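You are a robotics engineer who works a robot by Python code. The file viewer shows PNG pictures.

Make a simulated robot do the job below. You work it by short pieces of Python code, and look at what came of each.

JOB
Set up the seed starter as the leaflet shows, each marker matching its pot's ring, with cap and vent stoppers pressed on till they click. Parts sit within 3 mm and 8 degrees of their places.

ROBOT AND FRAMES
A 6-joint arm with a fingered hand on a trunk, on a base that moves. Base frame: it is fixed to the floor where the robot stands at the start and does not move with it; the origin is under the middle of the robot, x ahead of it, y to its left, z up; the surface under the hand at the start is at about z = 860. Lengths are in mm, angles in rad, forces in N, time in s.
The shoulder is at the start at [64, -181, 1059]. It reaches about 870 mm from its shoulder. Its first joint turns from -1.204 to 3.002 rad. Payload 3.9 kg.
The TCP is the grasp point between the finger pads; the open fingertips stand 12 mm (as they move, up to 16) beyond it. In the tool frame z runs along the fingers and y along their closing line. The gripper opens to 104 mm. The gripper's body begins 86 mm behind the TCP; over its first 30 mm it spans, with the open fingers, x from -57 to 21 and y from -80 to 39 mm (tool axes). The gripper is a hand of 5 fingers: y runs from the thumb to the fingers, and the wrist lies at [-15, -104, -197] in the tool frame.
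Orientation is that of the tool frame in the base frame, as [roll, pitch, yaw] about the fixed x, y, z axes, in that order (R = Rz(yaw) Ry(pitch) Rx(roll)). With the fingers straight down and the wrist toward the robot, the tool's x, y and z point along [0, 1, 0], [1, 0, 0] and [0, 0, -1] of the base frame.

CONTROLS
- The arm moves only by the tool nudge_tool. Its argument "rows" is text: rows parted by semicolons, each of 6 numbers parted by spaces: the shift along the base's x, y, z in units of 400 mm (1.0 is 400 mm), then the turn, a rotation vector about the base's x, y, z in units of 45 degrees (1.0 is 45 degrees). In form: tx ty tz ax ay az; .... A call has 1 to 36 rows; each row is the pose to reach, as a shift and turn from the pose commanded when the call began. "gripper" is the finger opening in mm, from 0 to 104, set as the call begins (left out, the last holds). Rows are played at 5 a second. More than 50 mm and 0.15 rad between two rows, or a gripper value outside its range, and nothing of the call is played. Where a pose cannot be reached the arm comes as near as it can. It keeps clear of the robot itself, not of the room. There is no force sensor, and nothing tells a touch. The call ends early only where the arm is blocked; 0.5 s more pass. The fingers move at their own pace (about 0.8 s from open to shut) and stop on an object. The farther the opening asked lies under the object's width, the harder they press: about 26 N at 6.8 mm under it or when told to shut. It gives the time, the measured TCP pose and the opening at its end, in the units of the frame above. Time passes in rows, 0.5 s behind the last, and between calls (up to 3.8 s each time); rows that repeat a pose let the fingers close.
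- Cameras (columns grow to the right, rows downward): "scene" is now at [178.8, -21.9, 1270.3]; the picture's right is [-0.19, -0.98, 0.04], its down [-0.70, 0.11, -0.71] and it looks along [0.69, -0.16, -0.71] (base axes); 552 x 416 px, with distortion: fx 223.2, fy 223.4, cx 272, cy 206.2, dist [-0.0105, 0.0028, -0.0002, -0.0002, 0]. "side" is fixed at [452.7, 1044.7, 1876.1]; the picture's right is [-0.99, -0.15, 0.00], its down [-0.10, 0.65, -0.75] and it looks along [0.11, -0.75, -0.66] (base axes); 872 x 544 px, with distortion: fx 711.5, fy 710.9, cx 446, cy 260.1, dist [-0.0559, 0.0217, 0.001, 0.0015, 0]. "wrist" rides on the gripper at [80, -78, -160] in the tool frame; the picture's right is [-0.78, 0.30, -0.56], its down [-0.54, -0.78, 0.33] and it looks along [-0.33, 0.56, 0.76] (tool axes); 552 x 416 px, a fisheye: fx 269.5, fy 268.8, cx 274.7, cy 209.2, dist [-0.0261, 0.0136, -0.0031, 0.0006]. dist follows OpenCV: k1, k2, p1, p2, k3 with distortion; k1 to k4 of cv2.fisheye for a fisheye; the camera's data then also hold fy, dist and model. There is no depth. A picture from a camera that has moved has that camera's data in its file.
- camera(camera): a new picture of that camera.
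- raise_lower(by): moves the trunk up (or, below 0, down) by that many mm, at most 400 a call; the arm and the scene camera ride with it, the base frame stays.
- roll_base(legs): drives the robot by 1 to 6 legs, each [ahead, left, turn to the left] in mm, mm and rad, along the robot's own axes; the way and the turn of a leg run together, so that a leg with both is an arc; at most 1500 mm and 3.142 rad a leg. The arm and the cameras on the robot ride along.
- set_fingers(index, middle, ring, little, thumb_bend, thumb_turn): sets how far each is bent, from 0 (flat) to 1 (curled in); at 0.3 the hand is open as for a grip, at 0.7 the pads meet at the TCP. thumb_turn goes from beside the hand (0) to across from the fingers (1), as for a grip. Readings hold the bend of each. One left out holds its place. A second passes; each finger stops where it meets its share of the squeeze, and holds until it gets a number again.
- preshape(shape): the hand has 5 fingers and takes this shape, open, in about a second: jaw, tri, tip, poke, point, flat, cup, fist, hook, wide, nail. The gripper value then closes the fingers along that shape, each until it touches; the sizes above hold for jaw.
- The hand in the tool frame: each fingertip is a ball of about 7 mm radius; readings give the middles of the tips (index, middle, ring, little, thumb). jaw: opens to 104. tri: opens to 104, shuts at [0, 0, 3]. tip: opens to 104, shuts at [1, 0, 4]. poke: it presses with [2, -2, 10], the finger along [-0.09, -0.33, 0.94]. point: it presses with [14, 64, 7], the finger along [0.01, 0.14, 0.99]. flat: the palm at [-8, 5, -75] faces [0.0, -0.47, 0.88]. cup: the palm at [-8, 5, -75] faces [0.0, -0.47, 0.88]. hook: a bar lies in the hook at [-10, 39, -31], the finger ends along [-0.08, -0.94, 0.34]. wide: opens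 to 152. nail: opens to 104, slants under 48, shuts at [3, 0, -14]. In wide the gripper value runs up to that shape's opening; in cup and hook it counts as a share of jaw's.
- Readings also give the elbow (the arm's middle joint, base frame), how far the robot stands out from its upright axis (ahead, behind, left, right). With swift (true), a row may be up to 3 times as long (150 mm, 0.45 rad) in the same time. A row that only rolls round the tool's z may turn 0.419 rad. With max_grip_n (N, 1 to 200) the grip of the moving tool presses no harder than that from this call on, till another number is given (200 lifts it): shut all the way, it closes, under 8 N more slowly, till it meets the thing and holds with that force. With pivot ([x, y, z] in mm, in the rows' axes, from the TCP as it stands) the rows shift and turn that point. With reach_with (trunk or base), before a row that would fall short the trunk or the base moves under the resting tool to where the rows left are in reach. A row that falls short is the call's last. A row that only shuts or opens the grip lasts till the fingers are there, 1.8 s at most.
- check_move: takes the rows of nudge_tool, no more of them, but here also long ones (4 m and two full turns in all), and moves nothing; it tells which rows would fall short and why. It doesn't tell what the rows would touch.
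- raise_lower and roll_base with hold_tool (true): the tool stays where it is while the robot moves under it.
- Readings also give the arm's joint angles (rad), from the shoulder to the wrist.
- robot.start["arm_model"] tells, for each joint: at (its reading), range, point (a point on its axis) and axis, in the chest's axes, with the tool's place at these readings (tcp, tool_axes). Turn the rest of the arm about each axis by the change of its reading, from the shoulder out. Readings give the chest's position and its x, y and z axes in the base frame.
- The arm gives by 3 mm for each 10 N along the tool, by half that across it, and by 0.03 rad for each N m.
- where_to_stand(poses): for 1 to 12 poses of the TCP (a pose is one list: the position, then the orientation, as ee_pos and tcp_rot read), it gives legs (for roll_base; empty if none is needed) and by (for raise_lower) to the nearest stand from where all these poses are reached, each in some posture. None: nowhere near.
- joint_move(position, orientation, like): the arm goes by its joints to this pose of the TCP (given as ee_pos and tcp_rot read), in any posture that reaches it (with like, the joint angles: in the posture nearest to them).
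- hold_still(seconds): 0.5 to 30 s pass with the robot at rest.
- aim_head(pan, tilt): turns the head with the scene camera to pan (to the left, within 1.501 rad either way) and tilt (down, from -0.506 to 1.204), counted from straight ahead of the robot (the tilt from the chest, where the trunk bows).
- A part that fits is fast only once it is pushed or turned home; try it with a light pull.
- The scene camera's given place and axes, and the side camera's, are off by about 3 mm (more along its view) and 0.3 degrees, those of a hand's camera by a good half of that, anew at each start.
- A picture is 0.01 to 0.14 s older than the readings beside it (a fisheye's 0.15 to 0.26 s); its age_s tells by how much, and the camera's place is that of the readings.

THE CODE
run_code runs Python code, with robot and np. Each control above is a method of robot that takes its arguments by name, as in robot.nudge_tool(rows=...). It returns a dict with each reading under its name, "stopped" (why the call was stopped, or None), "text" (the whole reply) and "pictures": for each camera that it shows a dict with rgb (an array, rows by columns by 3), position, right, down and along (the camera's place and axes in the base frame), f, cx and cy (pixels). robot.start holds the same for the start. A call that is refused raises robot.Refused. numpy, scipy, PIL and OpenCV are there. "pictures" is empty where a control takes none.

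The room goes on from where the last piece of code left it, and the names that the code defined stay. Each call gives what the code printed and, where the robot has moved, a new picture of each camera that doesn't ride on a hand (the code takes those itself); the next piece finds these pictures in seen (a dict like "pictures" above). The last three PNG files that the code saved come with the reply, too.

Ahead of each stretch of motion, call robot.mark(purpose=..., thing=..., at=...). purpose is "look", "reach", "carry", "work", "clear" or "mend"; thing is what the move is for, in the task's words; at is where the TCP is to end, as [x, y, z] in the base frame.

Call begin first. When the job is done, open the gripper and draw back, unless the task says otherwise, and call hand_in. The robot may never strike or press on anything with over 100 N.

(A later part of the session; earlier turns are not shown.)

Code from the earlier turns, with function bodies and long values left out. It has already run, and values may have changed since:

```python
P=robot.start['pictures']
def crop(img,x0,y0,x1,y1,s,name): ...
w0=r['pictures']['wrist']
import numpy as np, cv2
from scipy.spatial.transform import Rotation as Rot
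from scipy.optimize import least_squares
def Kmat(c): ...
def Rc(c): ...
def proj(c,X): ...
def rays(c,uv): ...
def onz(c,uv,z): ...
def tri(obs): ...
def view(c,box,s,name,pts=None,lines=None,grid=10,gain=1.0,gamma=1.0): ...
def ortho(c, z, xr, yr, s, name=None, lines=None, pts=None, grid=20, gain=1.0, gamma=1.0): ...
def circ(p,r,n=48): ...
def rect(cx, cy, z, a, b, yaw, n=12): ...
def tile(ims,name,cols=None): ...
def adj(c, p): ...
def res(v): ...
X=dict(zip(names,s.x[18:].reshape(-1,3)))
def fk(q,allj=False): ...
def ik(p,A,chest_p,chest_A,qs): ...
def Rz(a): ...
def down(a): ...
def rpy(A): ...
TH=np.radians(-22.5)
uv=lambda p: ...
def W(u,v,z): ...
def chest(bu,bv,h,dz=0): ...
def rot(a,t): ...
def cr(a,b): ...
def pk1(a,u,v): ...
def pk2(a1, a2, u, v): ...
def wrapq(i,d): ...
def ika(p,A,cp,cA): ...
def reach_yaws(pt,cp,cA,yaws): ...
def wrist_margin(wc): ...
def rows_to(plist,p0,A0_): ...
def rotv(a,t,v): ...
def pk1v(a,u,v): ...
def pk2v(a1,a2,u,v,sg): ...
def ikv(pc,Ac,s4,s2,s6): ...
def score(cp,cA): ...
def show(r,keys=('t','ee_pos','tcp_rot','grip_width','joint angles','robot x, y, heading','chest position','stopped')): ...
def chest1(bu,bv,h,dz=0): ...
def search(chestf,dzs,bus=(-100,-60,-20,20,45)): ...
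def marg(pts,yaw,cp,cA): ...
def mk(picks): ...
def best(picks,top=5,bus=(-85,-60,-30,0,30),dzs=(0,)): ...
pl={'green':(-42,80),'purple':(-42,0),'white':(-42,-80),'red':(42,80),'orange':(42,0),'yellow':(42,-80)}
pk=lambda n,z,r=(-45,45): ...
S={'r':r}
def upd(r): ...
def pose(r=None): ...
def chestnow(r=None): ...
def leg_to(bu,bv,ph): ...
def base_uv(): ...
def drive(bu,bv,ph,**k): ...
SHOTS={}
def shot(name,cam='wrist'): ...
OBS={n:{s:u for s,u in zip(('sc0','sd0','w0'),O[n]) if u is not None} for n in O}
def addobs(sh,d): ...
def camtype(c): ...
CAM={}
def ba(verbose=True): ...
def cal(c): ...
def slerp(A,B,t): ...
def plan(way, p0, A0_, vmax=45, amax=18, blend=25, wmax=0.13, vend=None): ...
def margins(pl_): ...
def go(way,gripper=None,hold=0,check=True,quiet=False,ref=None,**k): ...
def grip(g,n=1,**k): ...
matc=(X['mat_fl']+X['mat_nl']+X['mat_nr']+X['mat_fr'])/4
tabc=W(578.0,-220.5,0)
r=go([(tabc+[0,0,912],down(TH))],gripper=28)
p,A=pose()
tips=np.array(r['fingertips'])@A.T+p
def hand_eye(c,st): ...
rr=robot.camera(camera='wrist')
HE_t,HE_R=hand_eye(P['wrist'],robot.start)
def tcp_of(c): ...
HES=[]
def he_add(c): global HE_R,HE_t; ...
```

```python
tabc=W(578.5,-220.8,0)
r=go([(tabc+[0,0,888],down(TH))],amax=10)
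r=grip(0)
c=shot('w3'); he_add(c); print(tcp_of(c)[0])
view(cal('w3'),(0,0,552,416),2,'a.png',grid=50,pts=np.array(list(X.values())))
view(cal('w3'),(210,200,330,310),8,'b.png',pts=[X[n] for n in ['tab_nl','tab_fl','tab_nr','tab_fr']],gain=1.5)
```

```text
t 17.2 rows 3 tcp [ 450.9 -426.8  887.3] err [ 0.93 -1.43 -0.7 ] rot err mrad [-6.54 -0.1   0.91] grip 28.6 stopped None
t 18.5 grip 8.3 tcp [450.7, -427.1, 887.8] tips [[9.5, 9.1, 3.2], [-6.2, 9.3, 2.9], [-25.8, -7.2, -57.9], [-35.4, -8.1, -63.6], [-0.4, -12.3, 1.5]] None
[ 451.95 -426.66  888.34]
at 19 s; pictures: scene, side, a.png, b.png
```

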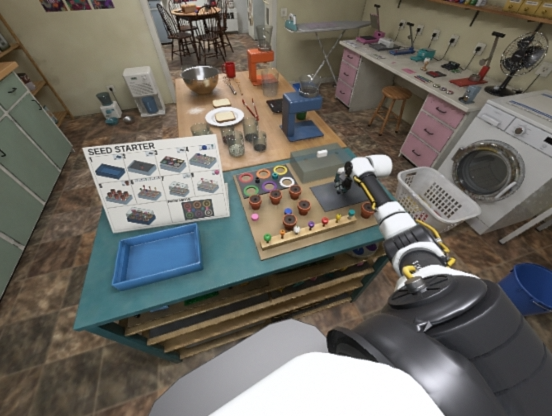

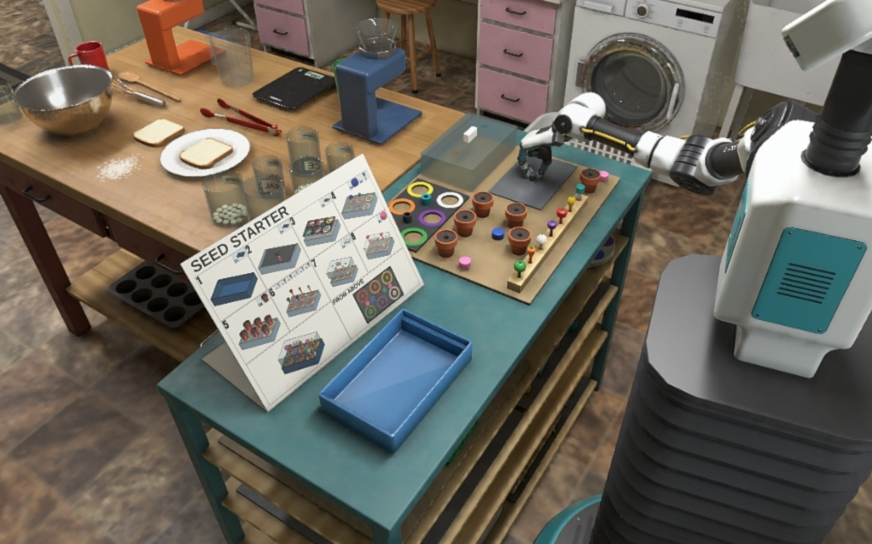

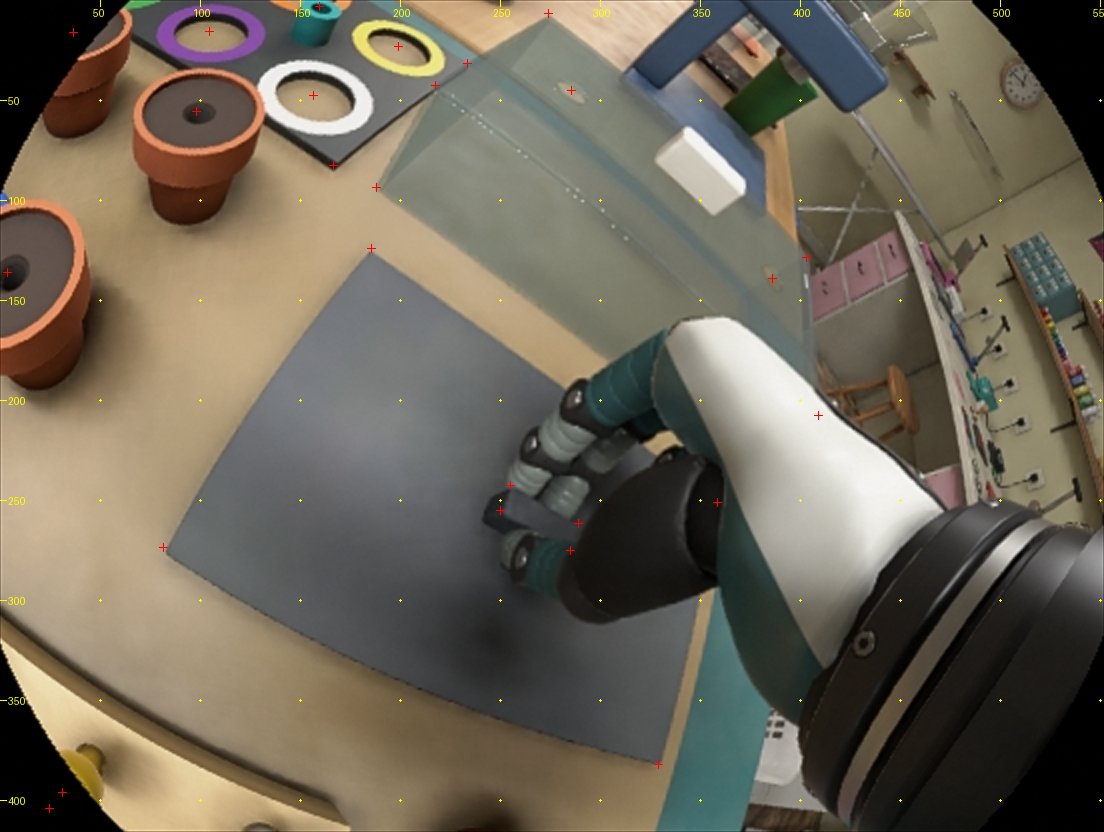

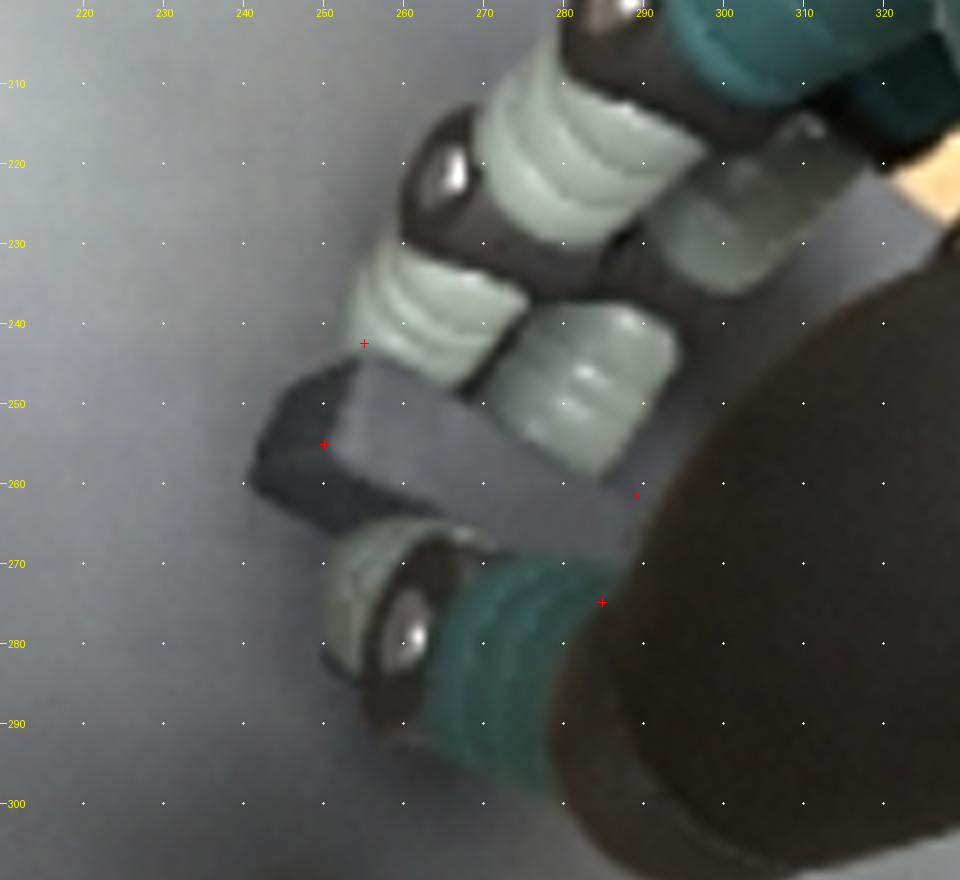

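```python
for n,a,b in [('leaf_tr',(252,70),(363,153.5)),('leaf_tl',(116,51),(180,264)),('leaf_bl',(114.5,157.5),(267.5,411.5))]:
    x,e=tri([(CAM['sc0'],np.array(a)),(CAM['sd0'],np.array(b))]); X[n]=x; print(n,uv(x),x[2],e)
tcs=np.array([X[n] for n in ['t_nearR','t_farR','t_farL','t_nearL']]); TRC=tcs.mean(0)
dv=(tcs[2]+tcs[3]-tcs[0]-tcs[1]); TYAW=np.arctan2(dv[1],dv[0])-np.pi/2; print(TRC,uv(TRC),np.degrees(TYAW-TH))
def before_drive(p,A,st):
    # the pose now that the drive to stand st carries to (p,A)
    x,y,h=S['r']['robot x, y, heading']; b=W(st[0],st[1],0); R=Rz(h-(TH+np.radians(st[2])))
    return R@(np.array(p)-b)+[x,y,0], R@A
STB=(-50,490,15)
pc,Ac=before_drive(np.r_[TRC[:2],975],down(TYAW),STB); print(uv(pc))
p,A=pose()
robot.mark(purpose='carry',thing='mat',at=[float(TRC[0]),float(TRC[1]),885])
r=go([(p+[0,0,95],A),(W(555,-60,990),slerp(A,Ac,.4)),(pc,Ac)])
c=shot('w4'); he_add(c)
view(cal('w4'),(0,0,552,416),2,'a.png',grid=50)
```

```text
leaf_tr [757.68 212.26] 1125.0709279130788 [ 0.03 -0.04  0.    0.04]
leaf_tl [821.06 625.93] 1124.1164274606326 [-0.09  0.16 -0.03 -0.11]
leaf_bl [671.81 648.02] 865.4432714517748 [ 0.06 -0.14  0.04  0.07]
[654.72 245.05 909.03] [511.11 476.94] -2.2687874184673085
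[547.98 210.33]
CHECK: would fall short: row 13, 14 (row 13: the arm would meet the robot's body; short by 32.0 mm and 0.017 rad; no clear posture reaches the last pose from here; it does with the base 71.0 mm ahead and 71.0 to the left; it does with the tool turned by [0.122, 0.227, 0.0] rad about the base axes; with reach_with the robot looks for a place from which the rows are in reach)
fingertips at the last pose, as now bent (base frame): [[601.0, -11.0, 972.0], [593.0, -24.0, 972.0], [570.0, -32.0, 1033.0], [564.0, -41.0, 1039.0], [578.0, -8.0, 973.0]] [0.62 0.7  0.78 0.67 0.61 0.59 0.6  0.49 0.39 0.31 0.27 0.27 0.29 0.3 ]
Traceback (most recent call last):
  File "code26", line 14, in <module>
    r=go([(p+[0,0,95],A),(W(555,-60,990),slerp(A,Ac,.4)),(pc,Ac)])
  File "code21", line 34, in go
    if 'fall short' in t and 'no row' not in t.lower(): print('CHECK:',t,margins(pl_)); raise RuntimeError('would fall short')
                                                                                        ^^^^^^^^^^^^^^^^^^^^^^^^^^^^^^^^^^^^^^
RuntimeError: would fall short
at 19 s; pictures: scene, side
```

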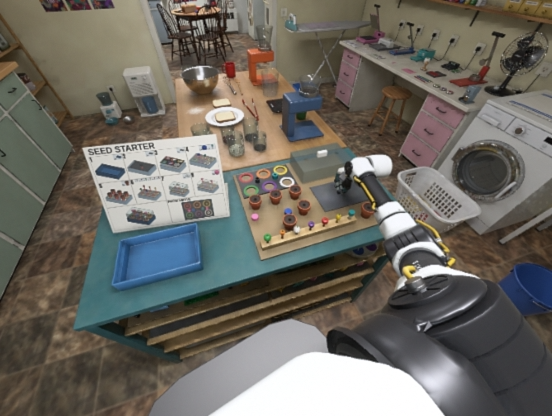

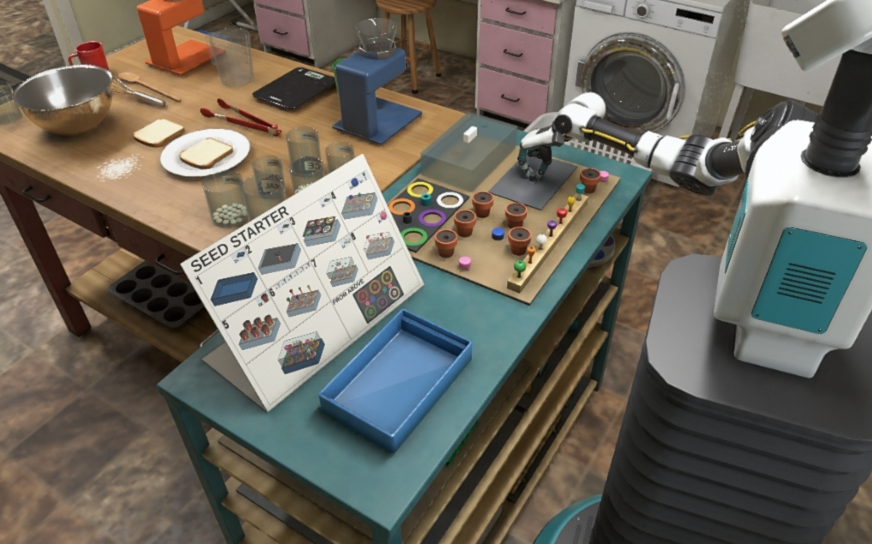

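```python
def probe(p,A):
    p0,A0_=pose(); way=[(p0+[0,0,100],A0_),(np.array(p),A)]
    t=robot.check_move(rows=rows_to(way,p0,A0_))['text'].split('\n')[0]
    cp,cA=chestnow(); q,m=ikv(((np.array(p)-cp)@cA)[None],(cA.T@A)[None],-1,1,1)
    return t[:120],q[0]
for u_,z_,yw in [(548,975,-7),(548,890,-7),(500,910,0),(600,910,0),(500,940,40),(650,975,0)]:
    for v_ in (130,160,190,220,250,280,310):
        t,q=probe(W(u_,v_,z_),down(TH+np.radians(yw)))
        print(u_,v_,z_,yw,q[[0,1,3]],t[:110] if 'short' in t else 'ok')
        if 'short' in t: break
```

```text
548 130 975 -7 [0.32 0.24 2.04] ok
548 160 975 -7 [0.33 0.13 2.03] ok
548 190 975 -7 [0.35 0.02 2.01] would fall short: row 2 (row 2: the arm would meet the robot's body; short by 25.0 mm and 0.0 rad; no clear po
548 130 890 -7 [0.22 0.21 1.88] ok
548 160 890 -7 [0.24 0.11 1.87] ok
548 190 890 -7 [0.25 0.02 1.85] would fall short: row 2 (row 2: the arm would meet the robot's body; short by 24.0 mm and 0.0 rad; no clear po
500 130 910 0 [0.1  0.28 2.1 ] ok
500 160 910 0 [0.12 0.16 2.09] ok
500 190 910 0 [0.13 0.04 2.08] would fall short: row 2 (row 2: the arm would meet the robot's body; short by 32.0 mm and 0.0 rad; no clear po
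600 130 910 0 [0.39 0.23 1.71] ok
600 160 910 0 [0.4  0.15 1.7 ] ok
600 190 910 0 [0.42 0.07 1.68] ok
600 220 910 0 [ 0.43 -0.    1.65] ok
600 250 910 0 [ 0.45 -0.08  1.62] would fall short: row 2 (row 2: the arm would meet the robot's body; short by 31.0 mm and 0.0 rad; no clear po
500 130 940 40 [0.18 0.52 2.03] ok
500 160 940 40 [0.21 0.4  2.04] ok
500 190 940 40 [0.23 0.29 2.04] ok
500 220 940 40 [0.24 0.18 2.03] ok
500 250 940 40 [0.26 0.07 2.01] would fall short: row 2 (row 2: the arm would meet the robot's body; short by 24.0 mm and 0.035 rad; another p
650 130 975 0 [0.6  0.23 1.58] ok
650 160 975 0 [0.61 0.16 1.57] ok
650 190 975 0 [0.62 0.09 1.56] ok
650 220 975 0 [0.64 0.02 1.53] ok
650 250 975 0 [ 0.66 -0.05  1.49] ok
650 280 975 0 [ 0.68 -0.11  1.44] ok
650 310 975 0 [ 0.71 -0.17  1.38] would fall short: row 2 (row 2: the arm would meet the robot's body; short by 35.0 mm and 0.0 rad; the last po
at 19 s; pictures: scene, side
```

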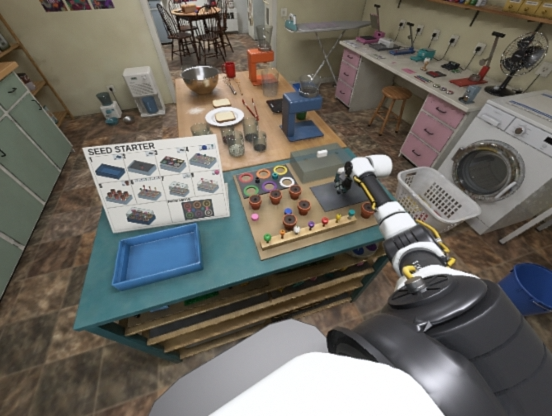

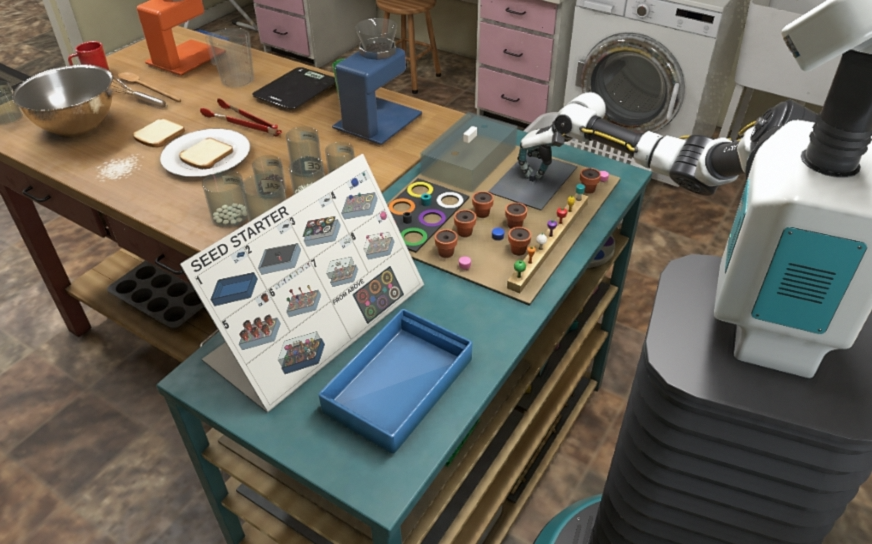

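```python
_ikv=ikv
def ikv(pc,Ac,s4=-1,s2=1,s6=1):
    q,m=_ikv(pc,Ac,s4,s2,s6)
    return q,np.minimum(m,q[...,1]-np.clip(0.12-0.6*(q[...,0]-0.3),-0.3,0.13))
TC=uv(TRC)
out=[]
for bu in (-60,-30,0):
    for bv in range(300,700,20):
        for ph in range(0,51,5):
            m=marg([W(*TC,885),W(*TC,985)],-2,*chest1(bu,bv,TH+np.radians(ph)))[1].min()
            if m>0.2: out.append((round(np.hypot(bu+10,bv-273)+abs(ph-10)*5),bu,bv,ph,round(float(m),2)))
print(sorted(out)[:12])
print('cap'); best({**pk('blue',880,(-45,15)),'neck':(TC+[0,40],920,(-45,45))},3,bus=(-75,-40,0))
print('float'); best({**pk('float',920),'tube':(TC+[0,-40],935,(-45,45))},3,bus=(-75,-40,0))
for n,t in zip('ABCDEF',['green','red','yellow','orange','purple','white']):
    print('pot',n,t); best({**pk('pot'+n,910),'t':(TC+pl[t],910,(-23,23))},2,bus=(-75,-40,0))
for n in pl:
    print('marker',n); best({**pk(n,920),'t':(TC+pl[n],940,(-45,60))},2,bus=(-75,-40,0))
```

```text
[(347, -60, 540, 25, 0.21), (358, -30, 580, 20, 0.21), (361, -60, 580, 20, 0.21), (366, -60, 560, 25, 0.23), (372, -60, 540, 30, 0.22), (372, 0, 620, 15, 0.22), (373, -30, 620, 15, 0.22), (374, -60, 440, 50, 0.22), (376, -60, 620, 15, 0.21), (377, -60, 520, 35, 0.22), (378, -30, 600, 20, 0.24), (381, -60, 600, 20, 0.27)]
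cap
   (0.44, 0, -75, 580, 24, {'blue': -45.0, 'neck': 45.0})
   (0.44, 0, -40, 600, 21, {'blue': -45.0, 'neck': 45.0})
   (0.43, 0, -40, 620, 21, {'blue': -45.0, 'neck': 45.0})
float
   (0.31, 0, -75, 520, 15, {'float': -45.0, 'tube': 45.0})
   (0.27, 0, -40, 540, 12, {'float': -37.5, 'tube': 45.0})
   (0.26, 0, -75, 520, 12, {'float': -45.0, 'tube': 45.0})
pot A green
   (0.33, 0, -75, 620, 24, {'potA': -37.5, 't': 22.5})
   (0.32, 0, -75, 560, 30, {'potA': -45.0, 't': 22.5})
pot B red
   (0.37, 0, 0, 640, 24, {'potB': -45.0, 't': 22.5})
   (0.36, 0, -75, 560, 33, {'potB': -45.0, 't': 22.5})
pot C yellow
   (0.47, 0, -40, 480, 27, {'potC': -45.0, 't': 22.5})
   (0.46, 0, -40, 500, 27, {'potC': -45.0, 't': 22.5})
pot D orange
   (0.37, 0, 0, 620, 15, {'potD': -45.0, 't': 22.5})
   (0.36, 0, -40, 600, 18, {'potD': -45.0, 't': 22.5})
pot E purple
   (0.44, 0, -75, 640, 15, {'potE': -45.0, 't': 22.5})
   (0.38, 0, -75, 620, 15, {'potE': -45.0, 't': 22.5})
pot F white
   (0.17, 0, 0, 500, 12, {'potF': -45.0, 't': 22.5})
   (0.12, 0, -75, 440, 18, {'potF': -30.0, 't': 22.5})
marker green
   (0.31, 0, -75, 640, 15, {'green': 45.0, 't': 52.5})
   (0.25, 0, -75, 640, 12, {'green': 45.0, 't': 52.5})
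marker purple
   (0.38, 0, -75, 620, 12, {'purple': -7.5, 't': 45.0})
   (0.38, 0, -75, 640, 12, {'purple': -45.0, 't': 37.5})
marker white
   (0.5, 0, -40, 640, 6, {'white': 7.5, 't': 37.5})
   (0.49, 0, -75, 620, 9, {'white': 7.5, 't': 30.0})
marker red
   (0.31, 0, -75, 620, 12, {'red': -45.0, 't': 52.5})
   (0.3, 0, -75, 600, 12, {'red': -45.0, 't': 60.0})
marker orange
   (0.4, 0, -75, 600, 15, {'orange': 45.0, 't': 37.5})
   (0.4, 0, -75, 620, 12, {'orange': 30.0, 't': 37.5})
marker yellow
   (0.41, 0, -75, 560, 12, {'yellow': -45.0, 't': 30.0})
   (0.39, 0, -75, 540, 12, {'yellow': -45.0, 't': 37.5})
at 19 s; pictures: none, as the robot has not moved
```

```python
STB=(-45,585,21)
pc,Ac=before_drive(np.r_[TRC[:2],985],down(TYAW),STB); print(uv(pc))
p,A=pose()
robot.mark(purpose='carry',thing='mat',at=[float(TRC[0]),float(TRC[1]),885])
r=go([(p+[0,0,100],A),(pc,Ac)])
c=shot('w4'); he_add(c)
view(cal('w4'),(0,0,552,416),2,'a.png',grid=50)
```

```text
[515.29  60.09]
t 21.9 rows 11 tcp [ 501.1 -140.8  984.6] err [ 2.04  0.88 -0.4 ] rot err mrad [1.74 0.71 5.32] grip 6.2 stopped None
at 22 s; pictures: scene, side, a.png
```

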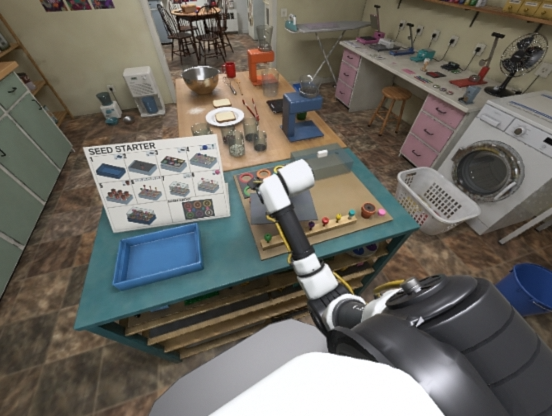

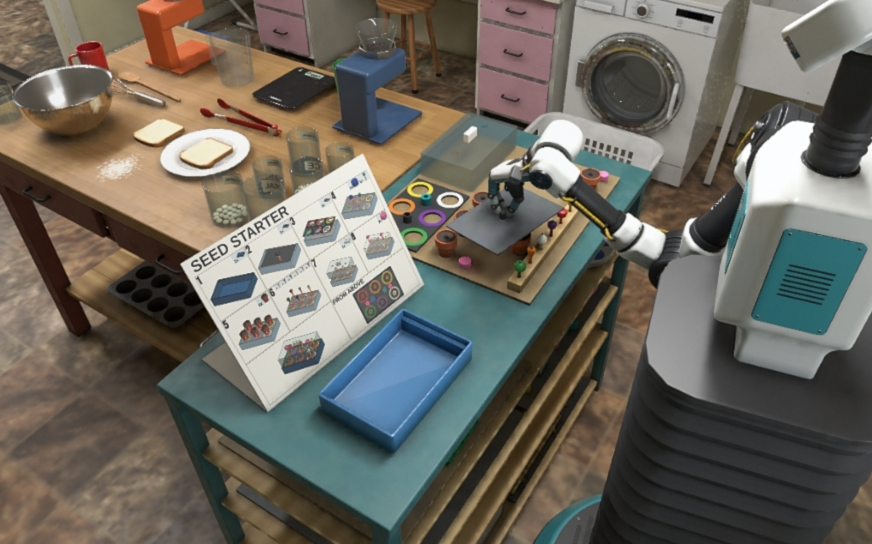

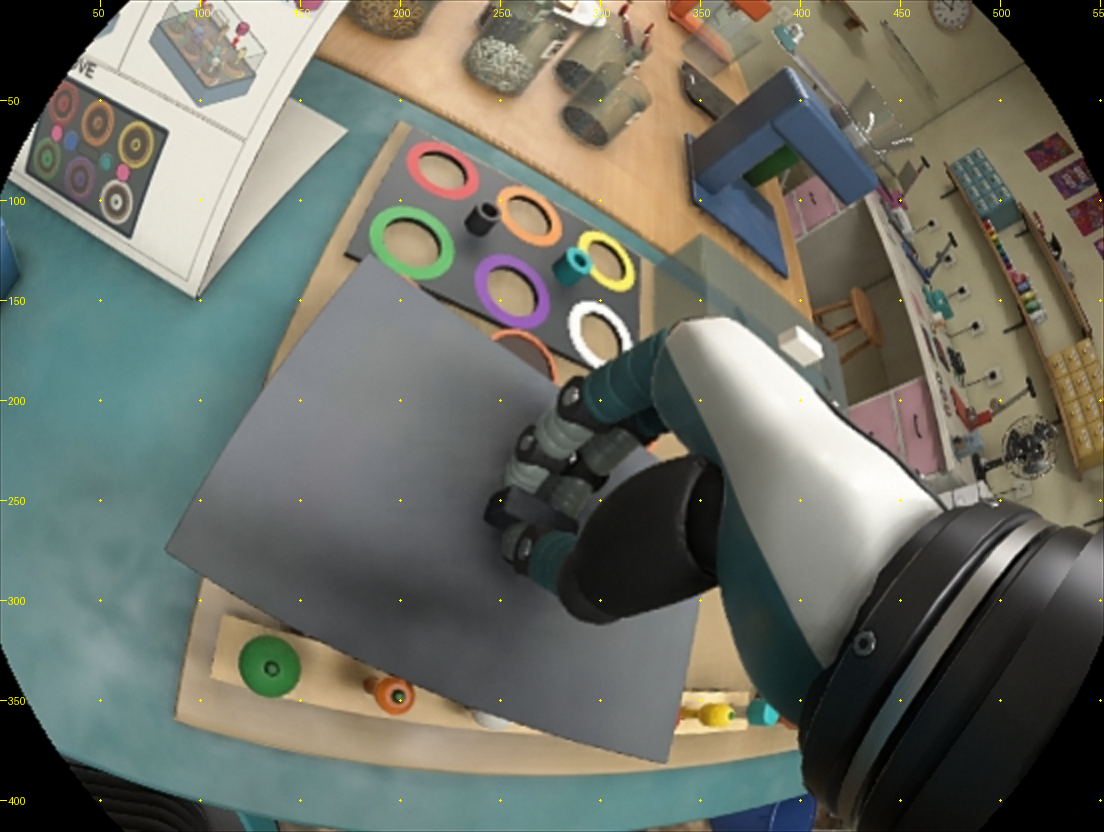

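```python
print(S['r']['fingertips'],S['r']['elbow'])
r=drive(*STB); show(r); print(r['fingertips'])
c=shot('w5'); he_add(c); print(tcp_of(c)[0])
view(cal('w5'),(0,0,552,416),2,'a.png',grid=50,pts=np.array(list(X.values())))
view(cal('w5'),(0,0,400,130),3.3,'b.png',grid=0)
```

```text
[[6.5, 9.6, 4.1], [-10.3, 8.4, 3.7], [-24.4, -4.1, -66.2], [-37.2, -6.2, -70.8], [-0.4, -12.3, 1.5]] [168.5, 11.0, 1012.7]
leg [ 49.49 310.84   0.19] -> base [-39.57 592.02  21.41] None
{'t': 24.7, 'ee_pos': [658.0, 247.2, 984.3], 'tcp_rot': [-3.14, -0.003, 1.15], 'grip_width': 6.2, 'joint angles': [0.257, 0.136, 0.0, 1.96, -0.11, -1.613, 0.37], 'robot x, y, heading': [190.0, 562.1, -0.019], 'chest position': [156.6, 557.6, 1321.4], 'stopped': None}
[[6.5, 9.6, 4.1], [-12.8, 5.6, 2.6], [-24.4, -4.1, -66.2], [-37.2, -6.2, -70.8], [2.7, -11.9, 1.8]]
[657.82 246.37 982.74]
at 25 s; pictures: scene, side, a.png, b.png
```

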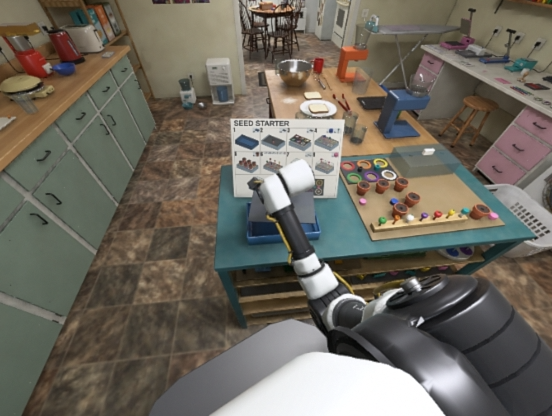

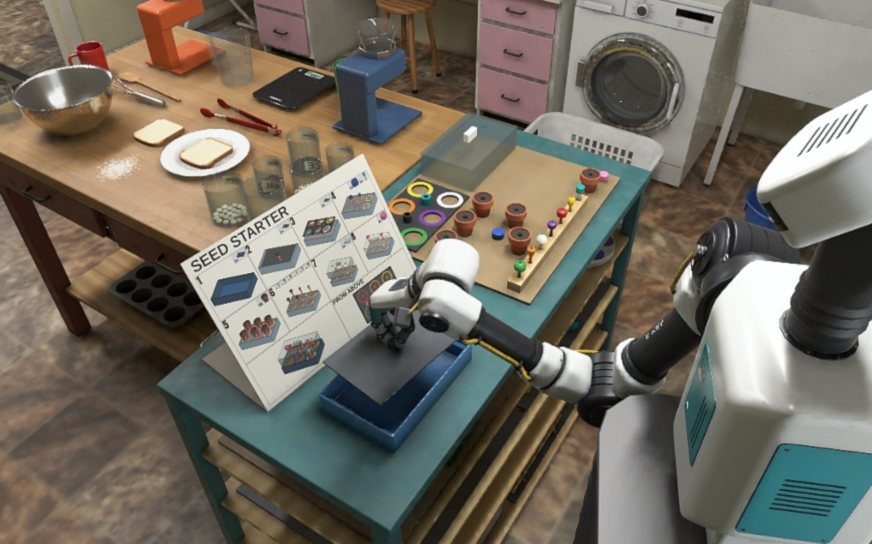

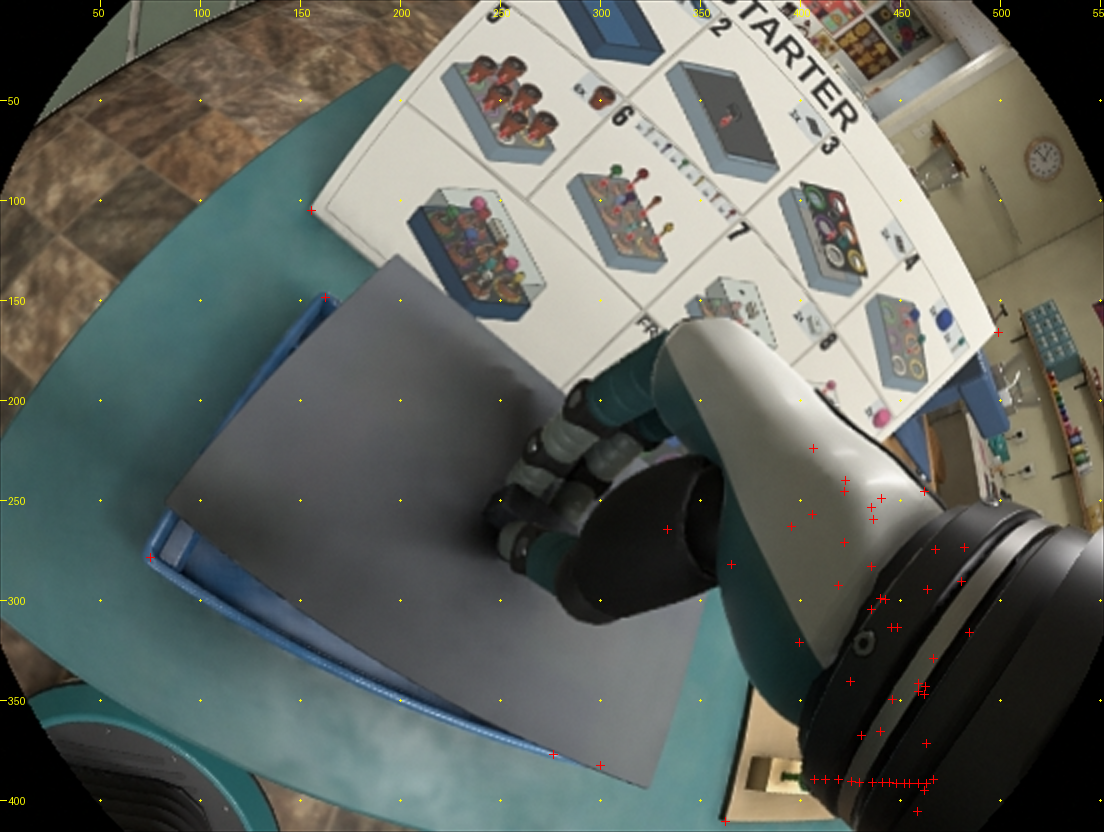

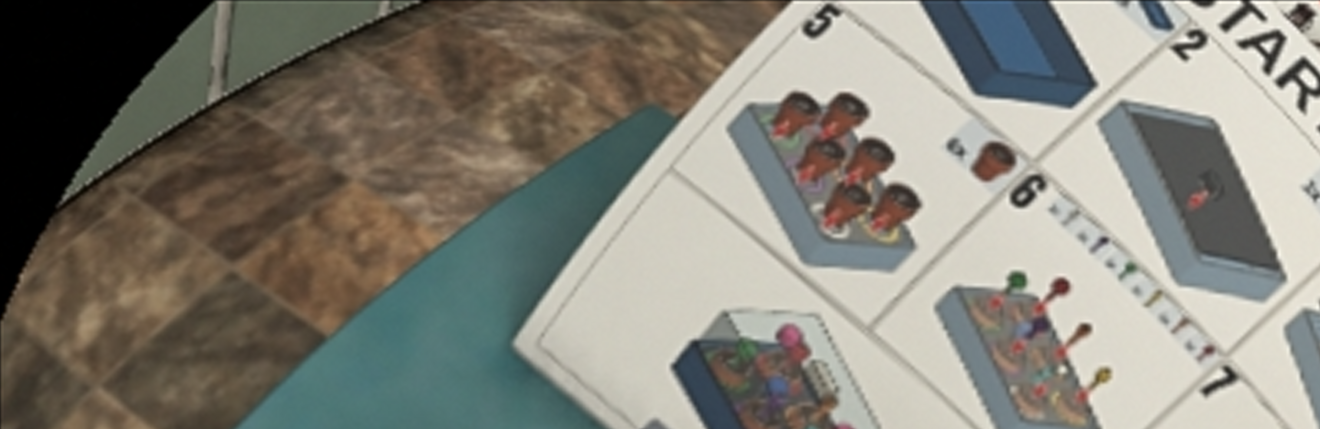

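```python
SHOTS['sd5']=seen['side']; SHOTS['sc5']=seen['scene']
c=shot('w5b'); print(np.abs(c['rgb'].astype(int)-SHOTS['w5']['rgb']).mean())
def sdcal(c):
    d=dict(CAM['sd0']); d['rgb']=c['rgb']; return d
ims=[view(cal('w5b'),(u-20,v-20,u+20,v+20),10,None,grid=5,gain=1.6) for u,v in [(83,252),(198,127),(323,393),(77,277),(163,148),(255,252)]]
tile(ims,'a.png',3)
view(sdcal(SHOTS['sd5']),(310,310,480,460),7,'b.png',gain=1.4)
```

```text
0.8619443283166109
at 25 s; pictures: a.png, b.png
```

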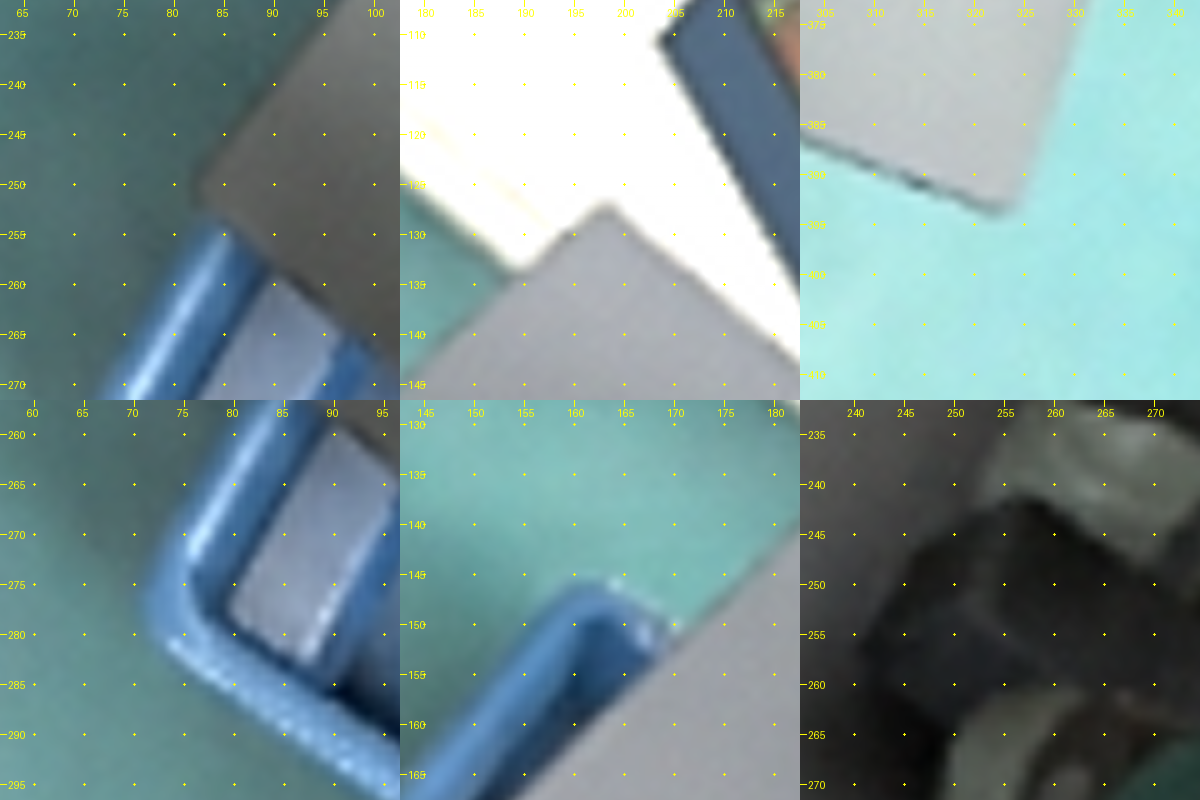

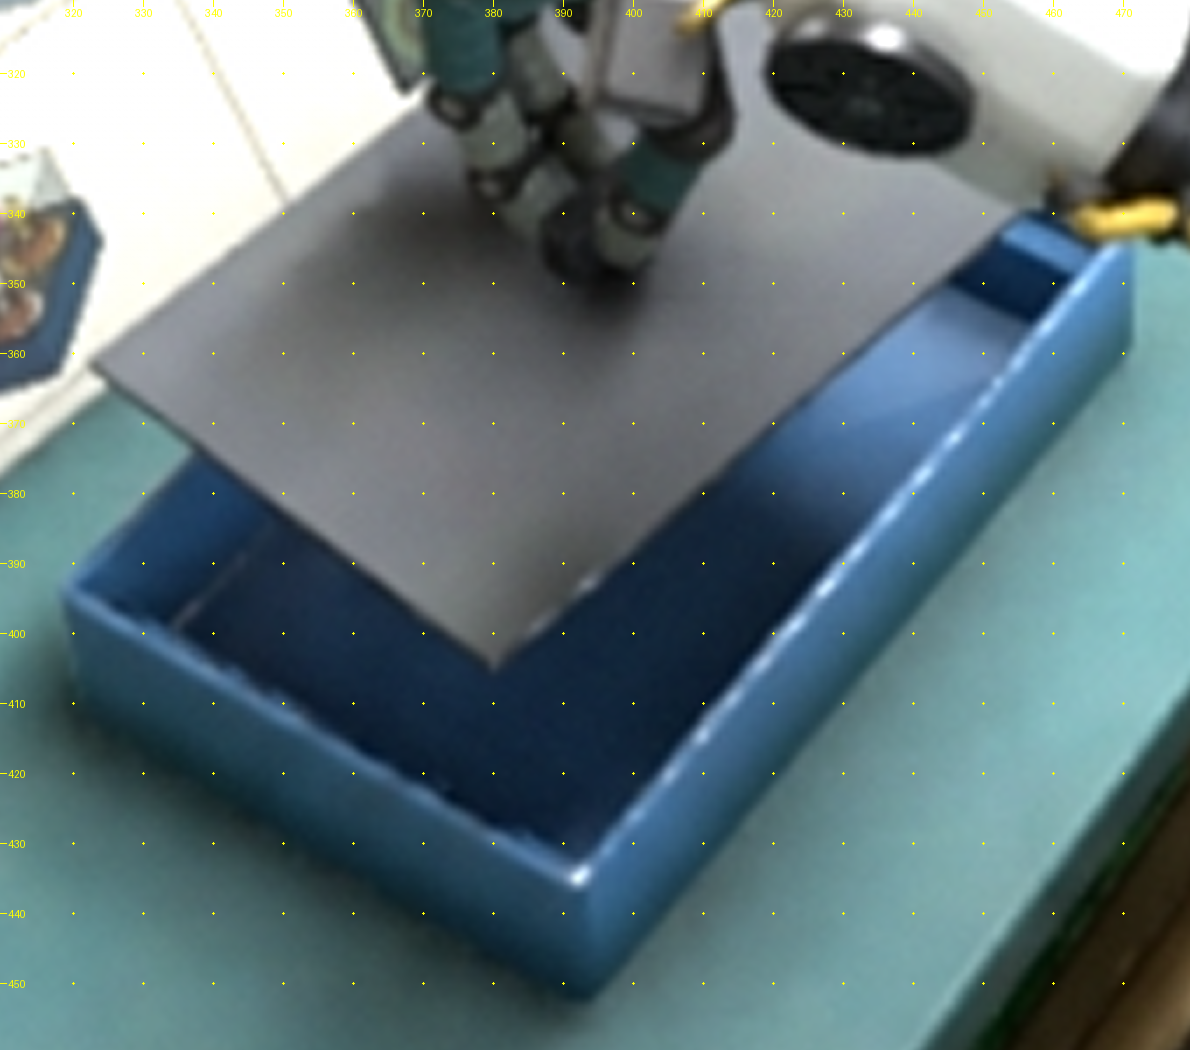

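```python
addobs('w5',{'t_nearL':(74.7,278.3),'t_farL':(162,147.5)})
ba(False)
tcs=np.array([X[n] for n in ['t_nearR','t_farR','t_farL','t_nearL']]); TRC=tcs.mean(0)
dv=(tcs[2]+tcs[3]-tcs[0]-tcs[1]); TYAW=np.arctan2(dv[1],dv[0])-np.pi/2; print(TRC,uv(TRC),np.degrees(TYAW-TH), [uv(t) for t in tcs])
def fitpose(model,obs,p0,yaw0,level=None,w=None):
    # obs: list of (cam, model point name, uv)
    def T(v): return v[:3], Rot.from_rotvec(np.r_[v[3:5],0]).as_matrix()@Rz(v[5])
    def f(v):
        p,R=T(v); o=[proj(c,p+R@np.array(model[n],float))[0]-u for c,n,u in obs]
        if level: o.append(v[3:5]*level)
        return np.concatenate(o)
    s=least_squares(f,np.r_[p0,0,0,yaw0]); p,R=T(s.x)
    print('pos',p,'uv',uv(p),'tilt deg (x,y)',np.degrees(s.x[3:5]),'yaw vs table',np.degrees(s.x[5]-TH),'res',np.round(s.fun,1)); return p,R
MAT={'nl':[-69.8,106,0],'fl':[69.8,106,0],'nr':[-69.8,-106,0],'fr':[69.8,-106,0]}
cw=cal('w5'); cs=sdcal(SHOTS['sd5'])
ow=[(cw,'nl',(81.8,251)),(cw,'fl',(198.3,126.6)),(cw,'nr',(324.2,394))]
os_=[(cs,'fl',(322.2,361.5)),(cs,'nl',(380,405.2)),(cs,'nr',(455,339.3))]
fitpose(MAT,ow,pose()[0]-[0,0,13],TYAW)
pm,Rm=fitpose(MAT,ow+os_,pose()[0]-[0,0,13],TYAW)
print(tcp_of(cw)[0],pose()[0])
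```

```text
[655.02 245.51 909.12] [511.21 477.49] -2.260806400804245 [array([430.61, 359.4 ]), array([582.24, 353.46]), array([592.27, 596.25]), array([439.71, 600.85])]
pos [653.8  247.44 968.65] uv [509.35 478.8 ] tilt deg (x,y) [3.33 3.43] yaw vs table -8.022593629283497 res [-0.  0. -0.  0.  0.  0.]
pos [656.31 248.23 966.07] uv [511.36 480.5 ] tilt deg (x,y) [0.06 1.22] yaw vs table -8.382464911085433 res [ 0.7 -2.  -0.1 -1.7 -4.5 -2.3 -0.5  2.8  2.7  1.1 10.7 -9.9]
[656.84 246.87 983.03] [658.  247.2 984.3]
at 25 s; pictures: none, as the robot has not moved
```

```python
pm,Rm=fitpose(MAT,ow+os_[:2],pose()[0]-[0,0,13],TYAW)
for n in ('fl','nl'): 
    x,e=tri([(c,np.array(u)) for c,k,u in ow+os_ if k==n]); print(n,x,uv(x),e)
c3=cal('w2'); fitpose(MAT,[(c3,'fl',OBS['mat_fl']['w2']),(c3,'nl',OBS['mat_nl']['w2']),(c3,'nr',OBS['mat_nr']['w2'])],matc,TH)
cs_=np.array([MAT[k] for k in ['nl','fl','fr','nr','nl']])@Rm.T+pm
L=[np.linspace(cs_[i],cs_[i+1],20) for i in range(4)]
TL=[np.linspace(tcs[i],tcs[(i+1)%4],20) for i in range(4)]
view(cw,(50,100,400,416),3.3,'a.png',lines=L+TL,grid=0)
view(cs,(310,300,480,460),6,'b.png',lines=L+TL,grid=0)
view(cal(SHOTS['sc5']),(230,170,340,260),9,'c.png',lines=L+TL,grid=0)
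```

```text
pos [654.92 248.03 969.32] uv [510.15 479.78] tilt deg (x,y) [-0.58  2.14] yaw vs table -8.62190955657781 res [ 0.5 -1.1  0.8 -0.9 -0.1  0.4  0.2  2.3  3.2  0.4]
fl [767.64 303.09 966.32] [593.22 573.78] [ 0.83 -0.7   1.03  1.85]
nl [650.04 375.12 967.85] [457.   595.33] [ 0.16 -1.25  3.13  0.65]
pos [ 449.63 -424.91  874.72] uv [ 578.01 -220.5 ] tilt deg (x,y) [-1.5  -1.52] yaw vs table -0.26958293706732284 res [ 0. -0.  0. -0.  0. -0.]
at 25 s; pictures: a.png, b.png, c.png
```

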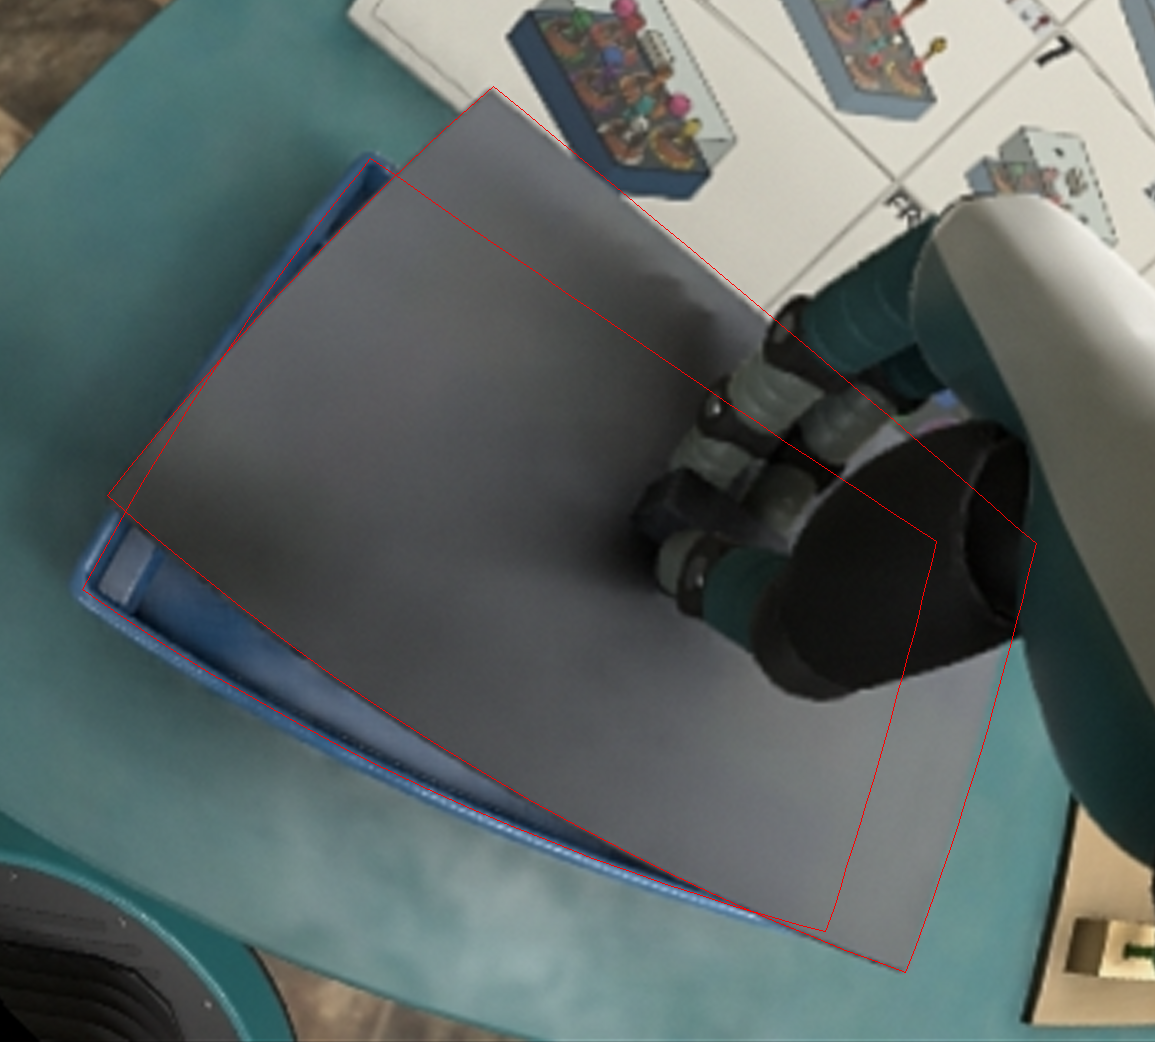

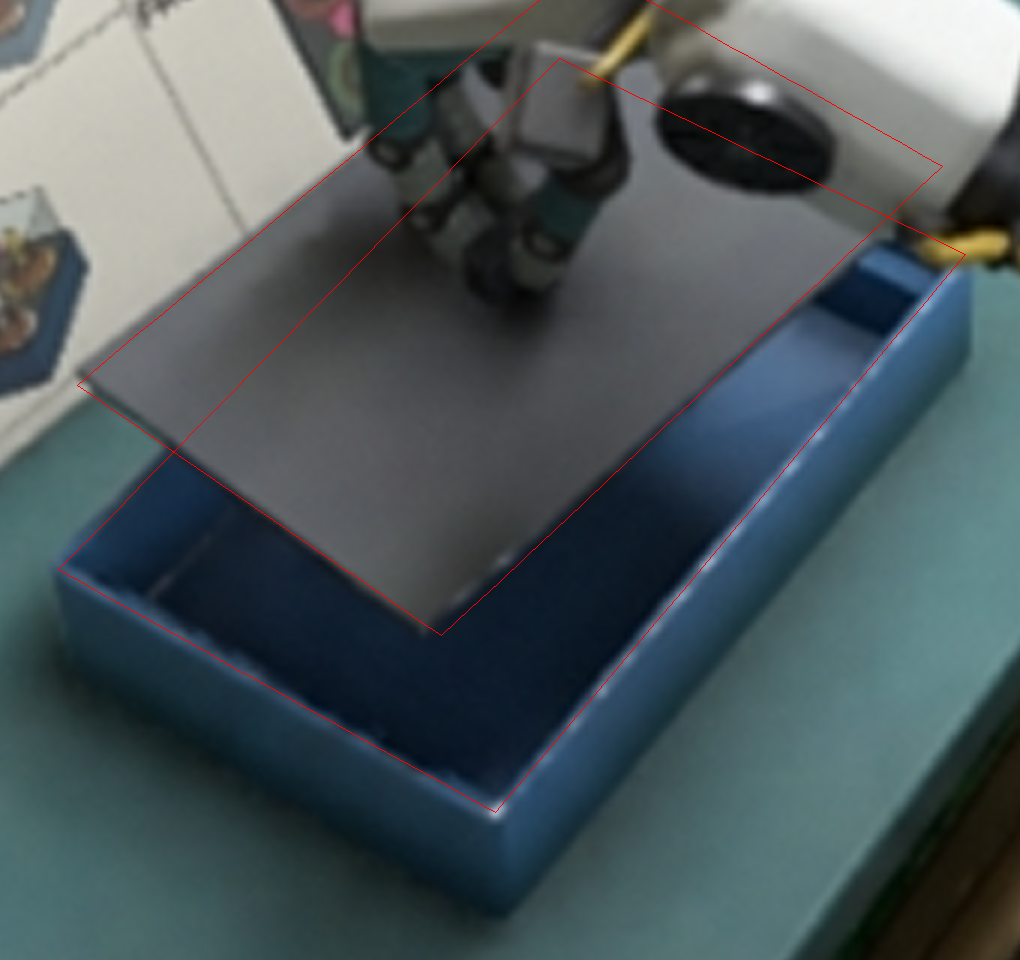

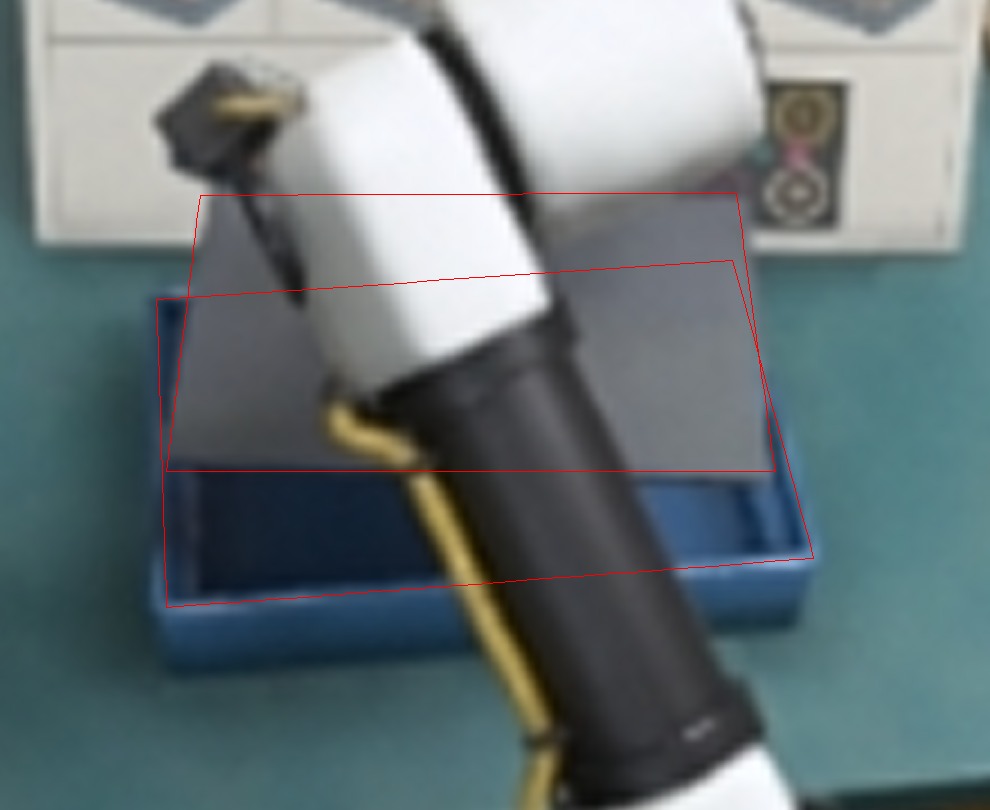

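```python
s2=shot('sd5b','side'); s3=shot('sc5b','scene'); w=shot('w5c')
print(np.abs(s2['rgb'].astype(int)-SHOTS['sd5']['rgb'])[330:420,310:460].mean(), w['position'],SHOTS['w5']['position'],SHOTS['w5b']['position'],CAM['w5']['position'])
tile([view(sdcal(s2),(u-12,v-12,u+12,v+12),16,None,grid=4,gain=1.6) for u,v in [(322,361),(380,405)]]+[view(cal(s3),(u-12,v-12,u+12,v+12),16,None,grid=4,gain=1.8) for u,v in [(248,222),(316,223),(253,194)]]+[view(cal(w),(70,239,94,263),16,None,grid=4,gain=2.5)],'a.png',3)
```

```text
0.7927654320987654 [ 619.5  350.9 1142.5] [ 619.5  350.9 1142.5] [ 619.5  350.9 1142.5] [ 618.5   351.44 1142.75]
at 25 s; pictures: a.png
```

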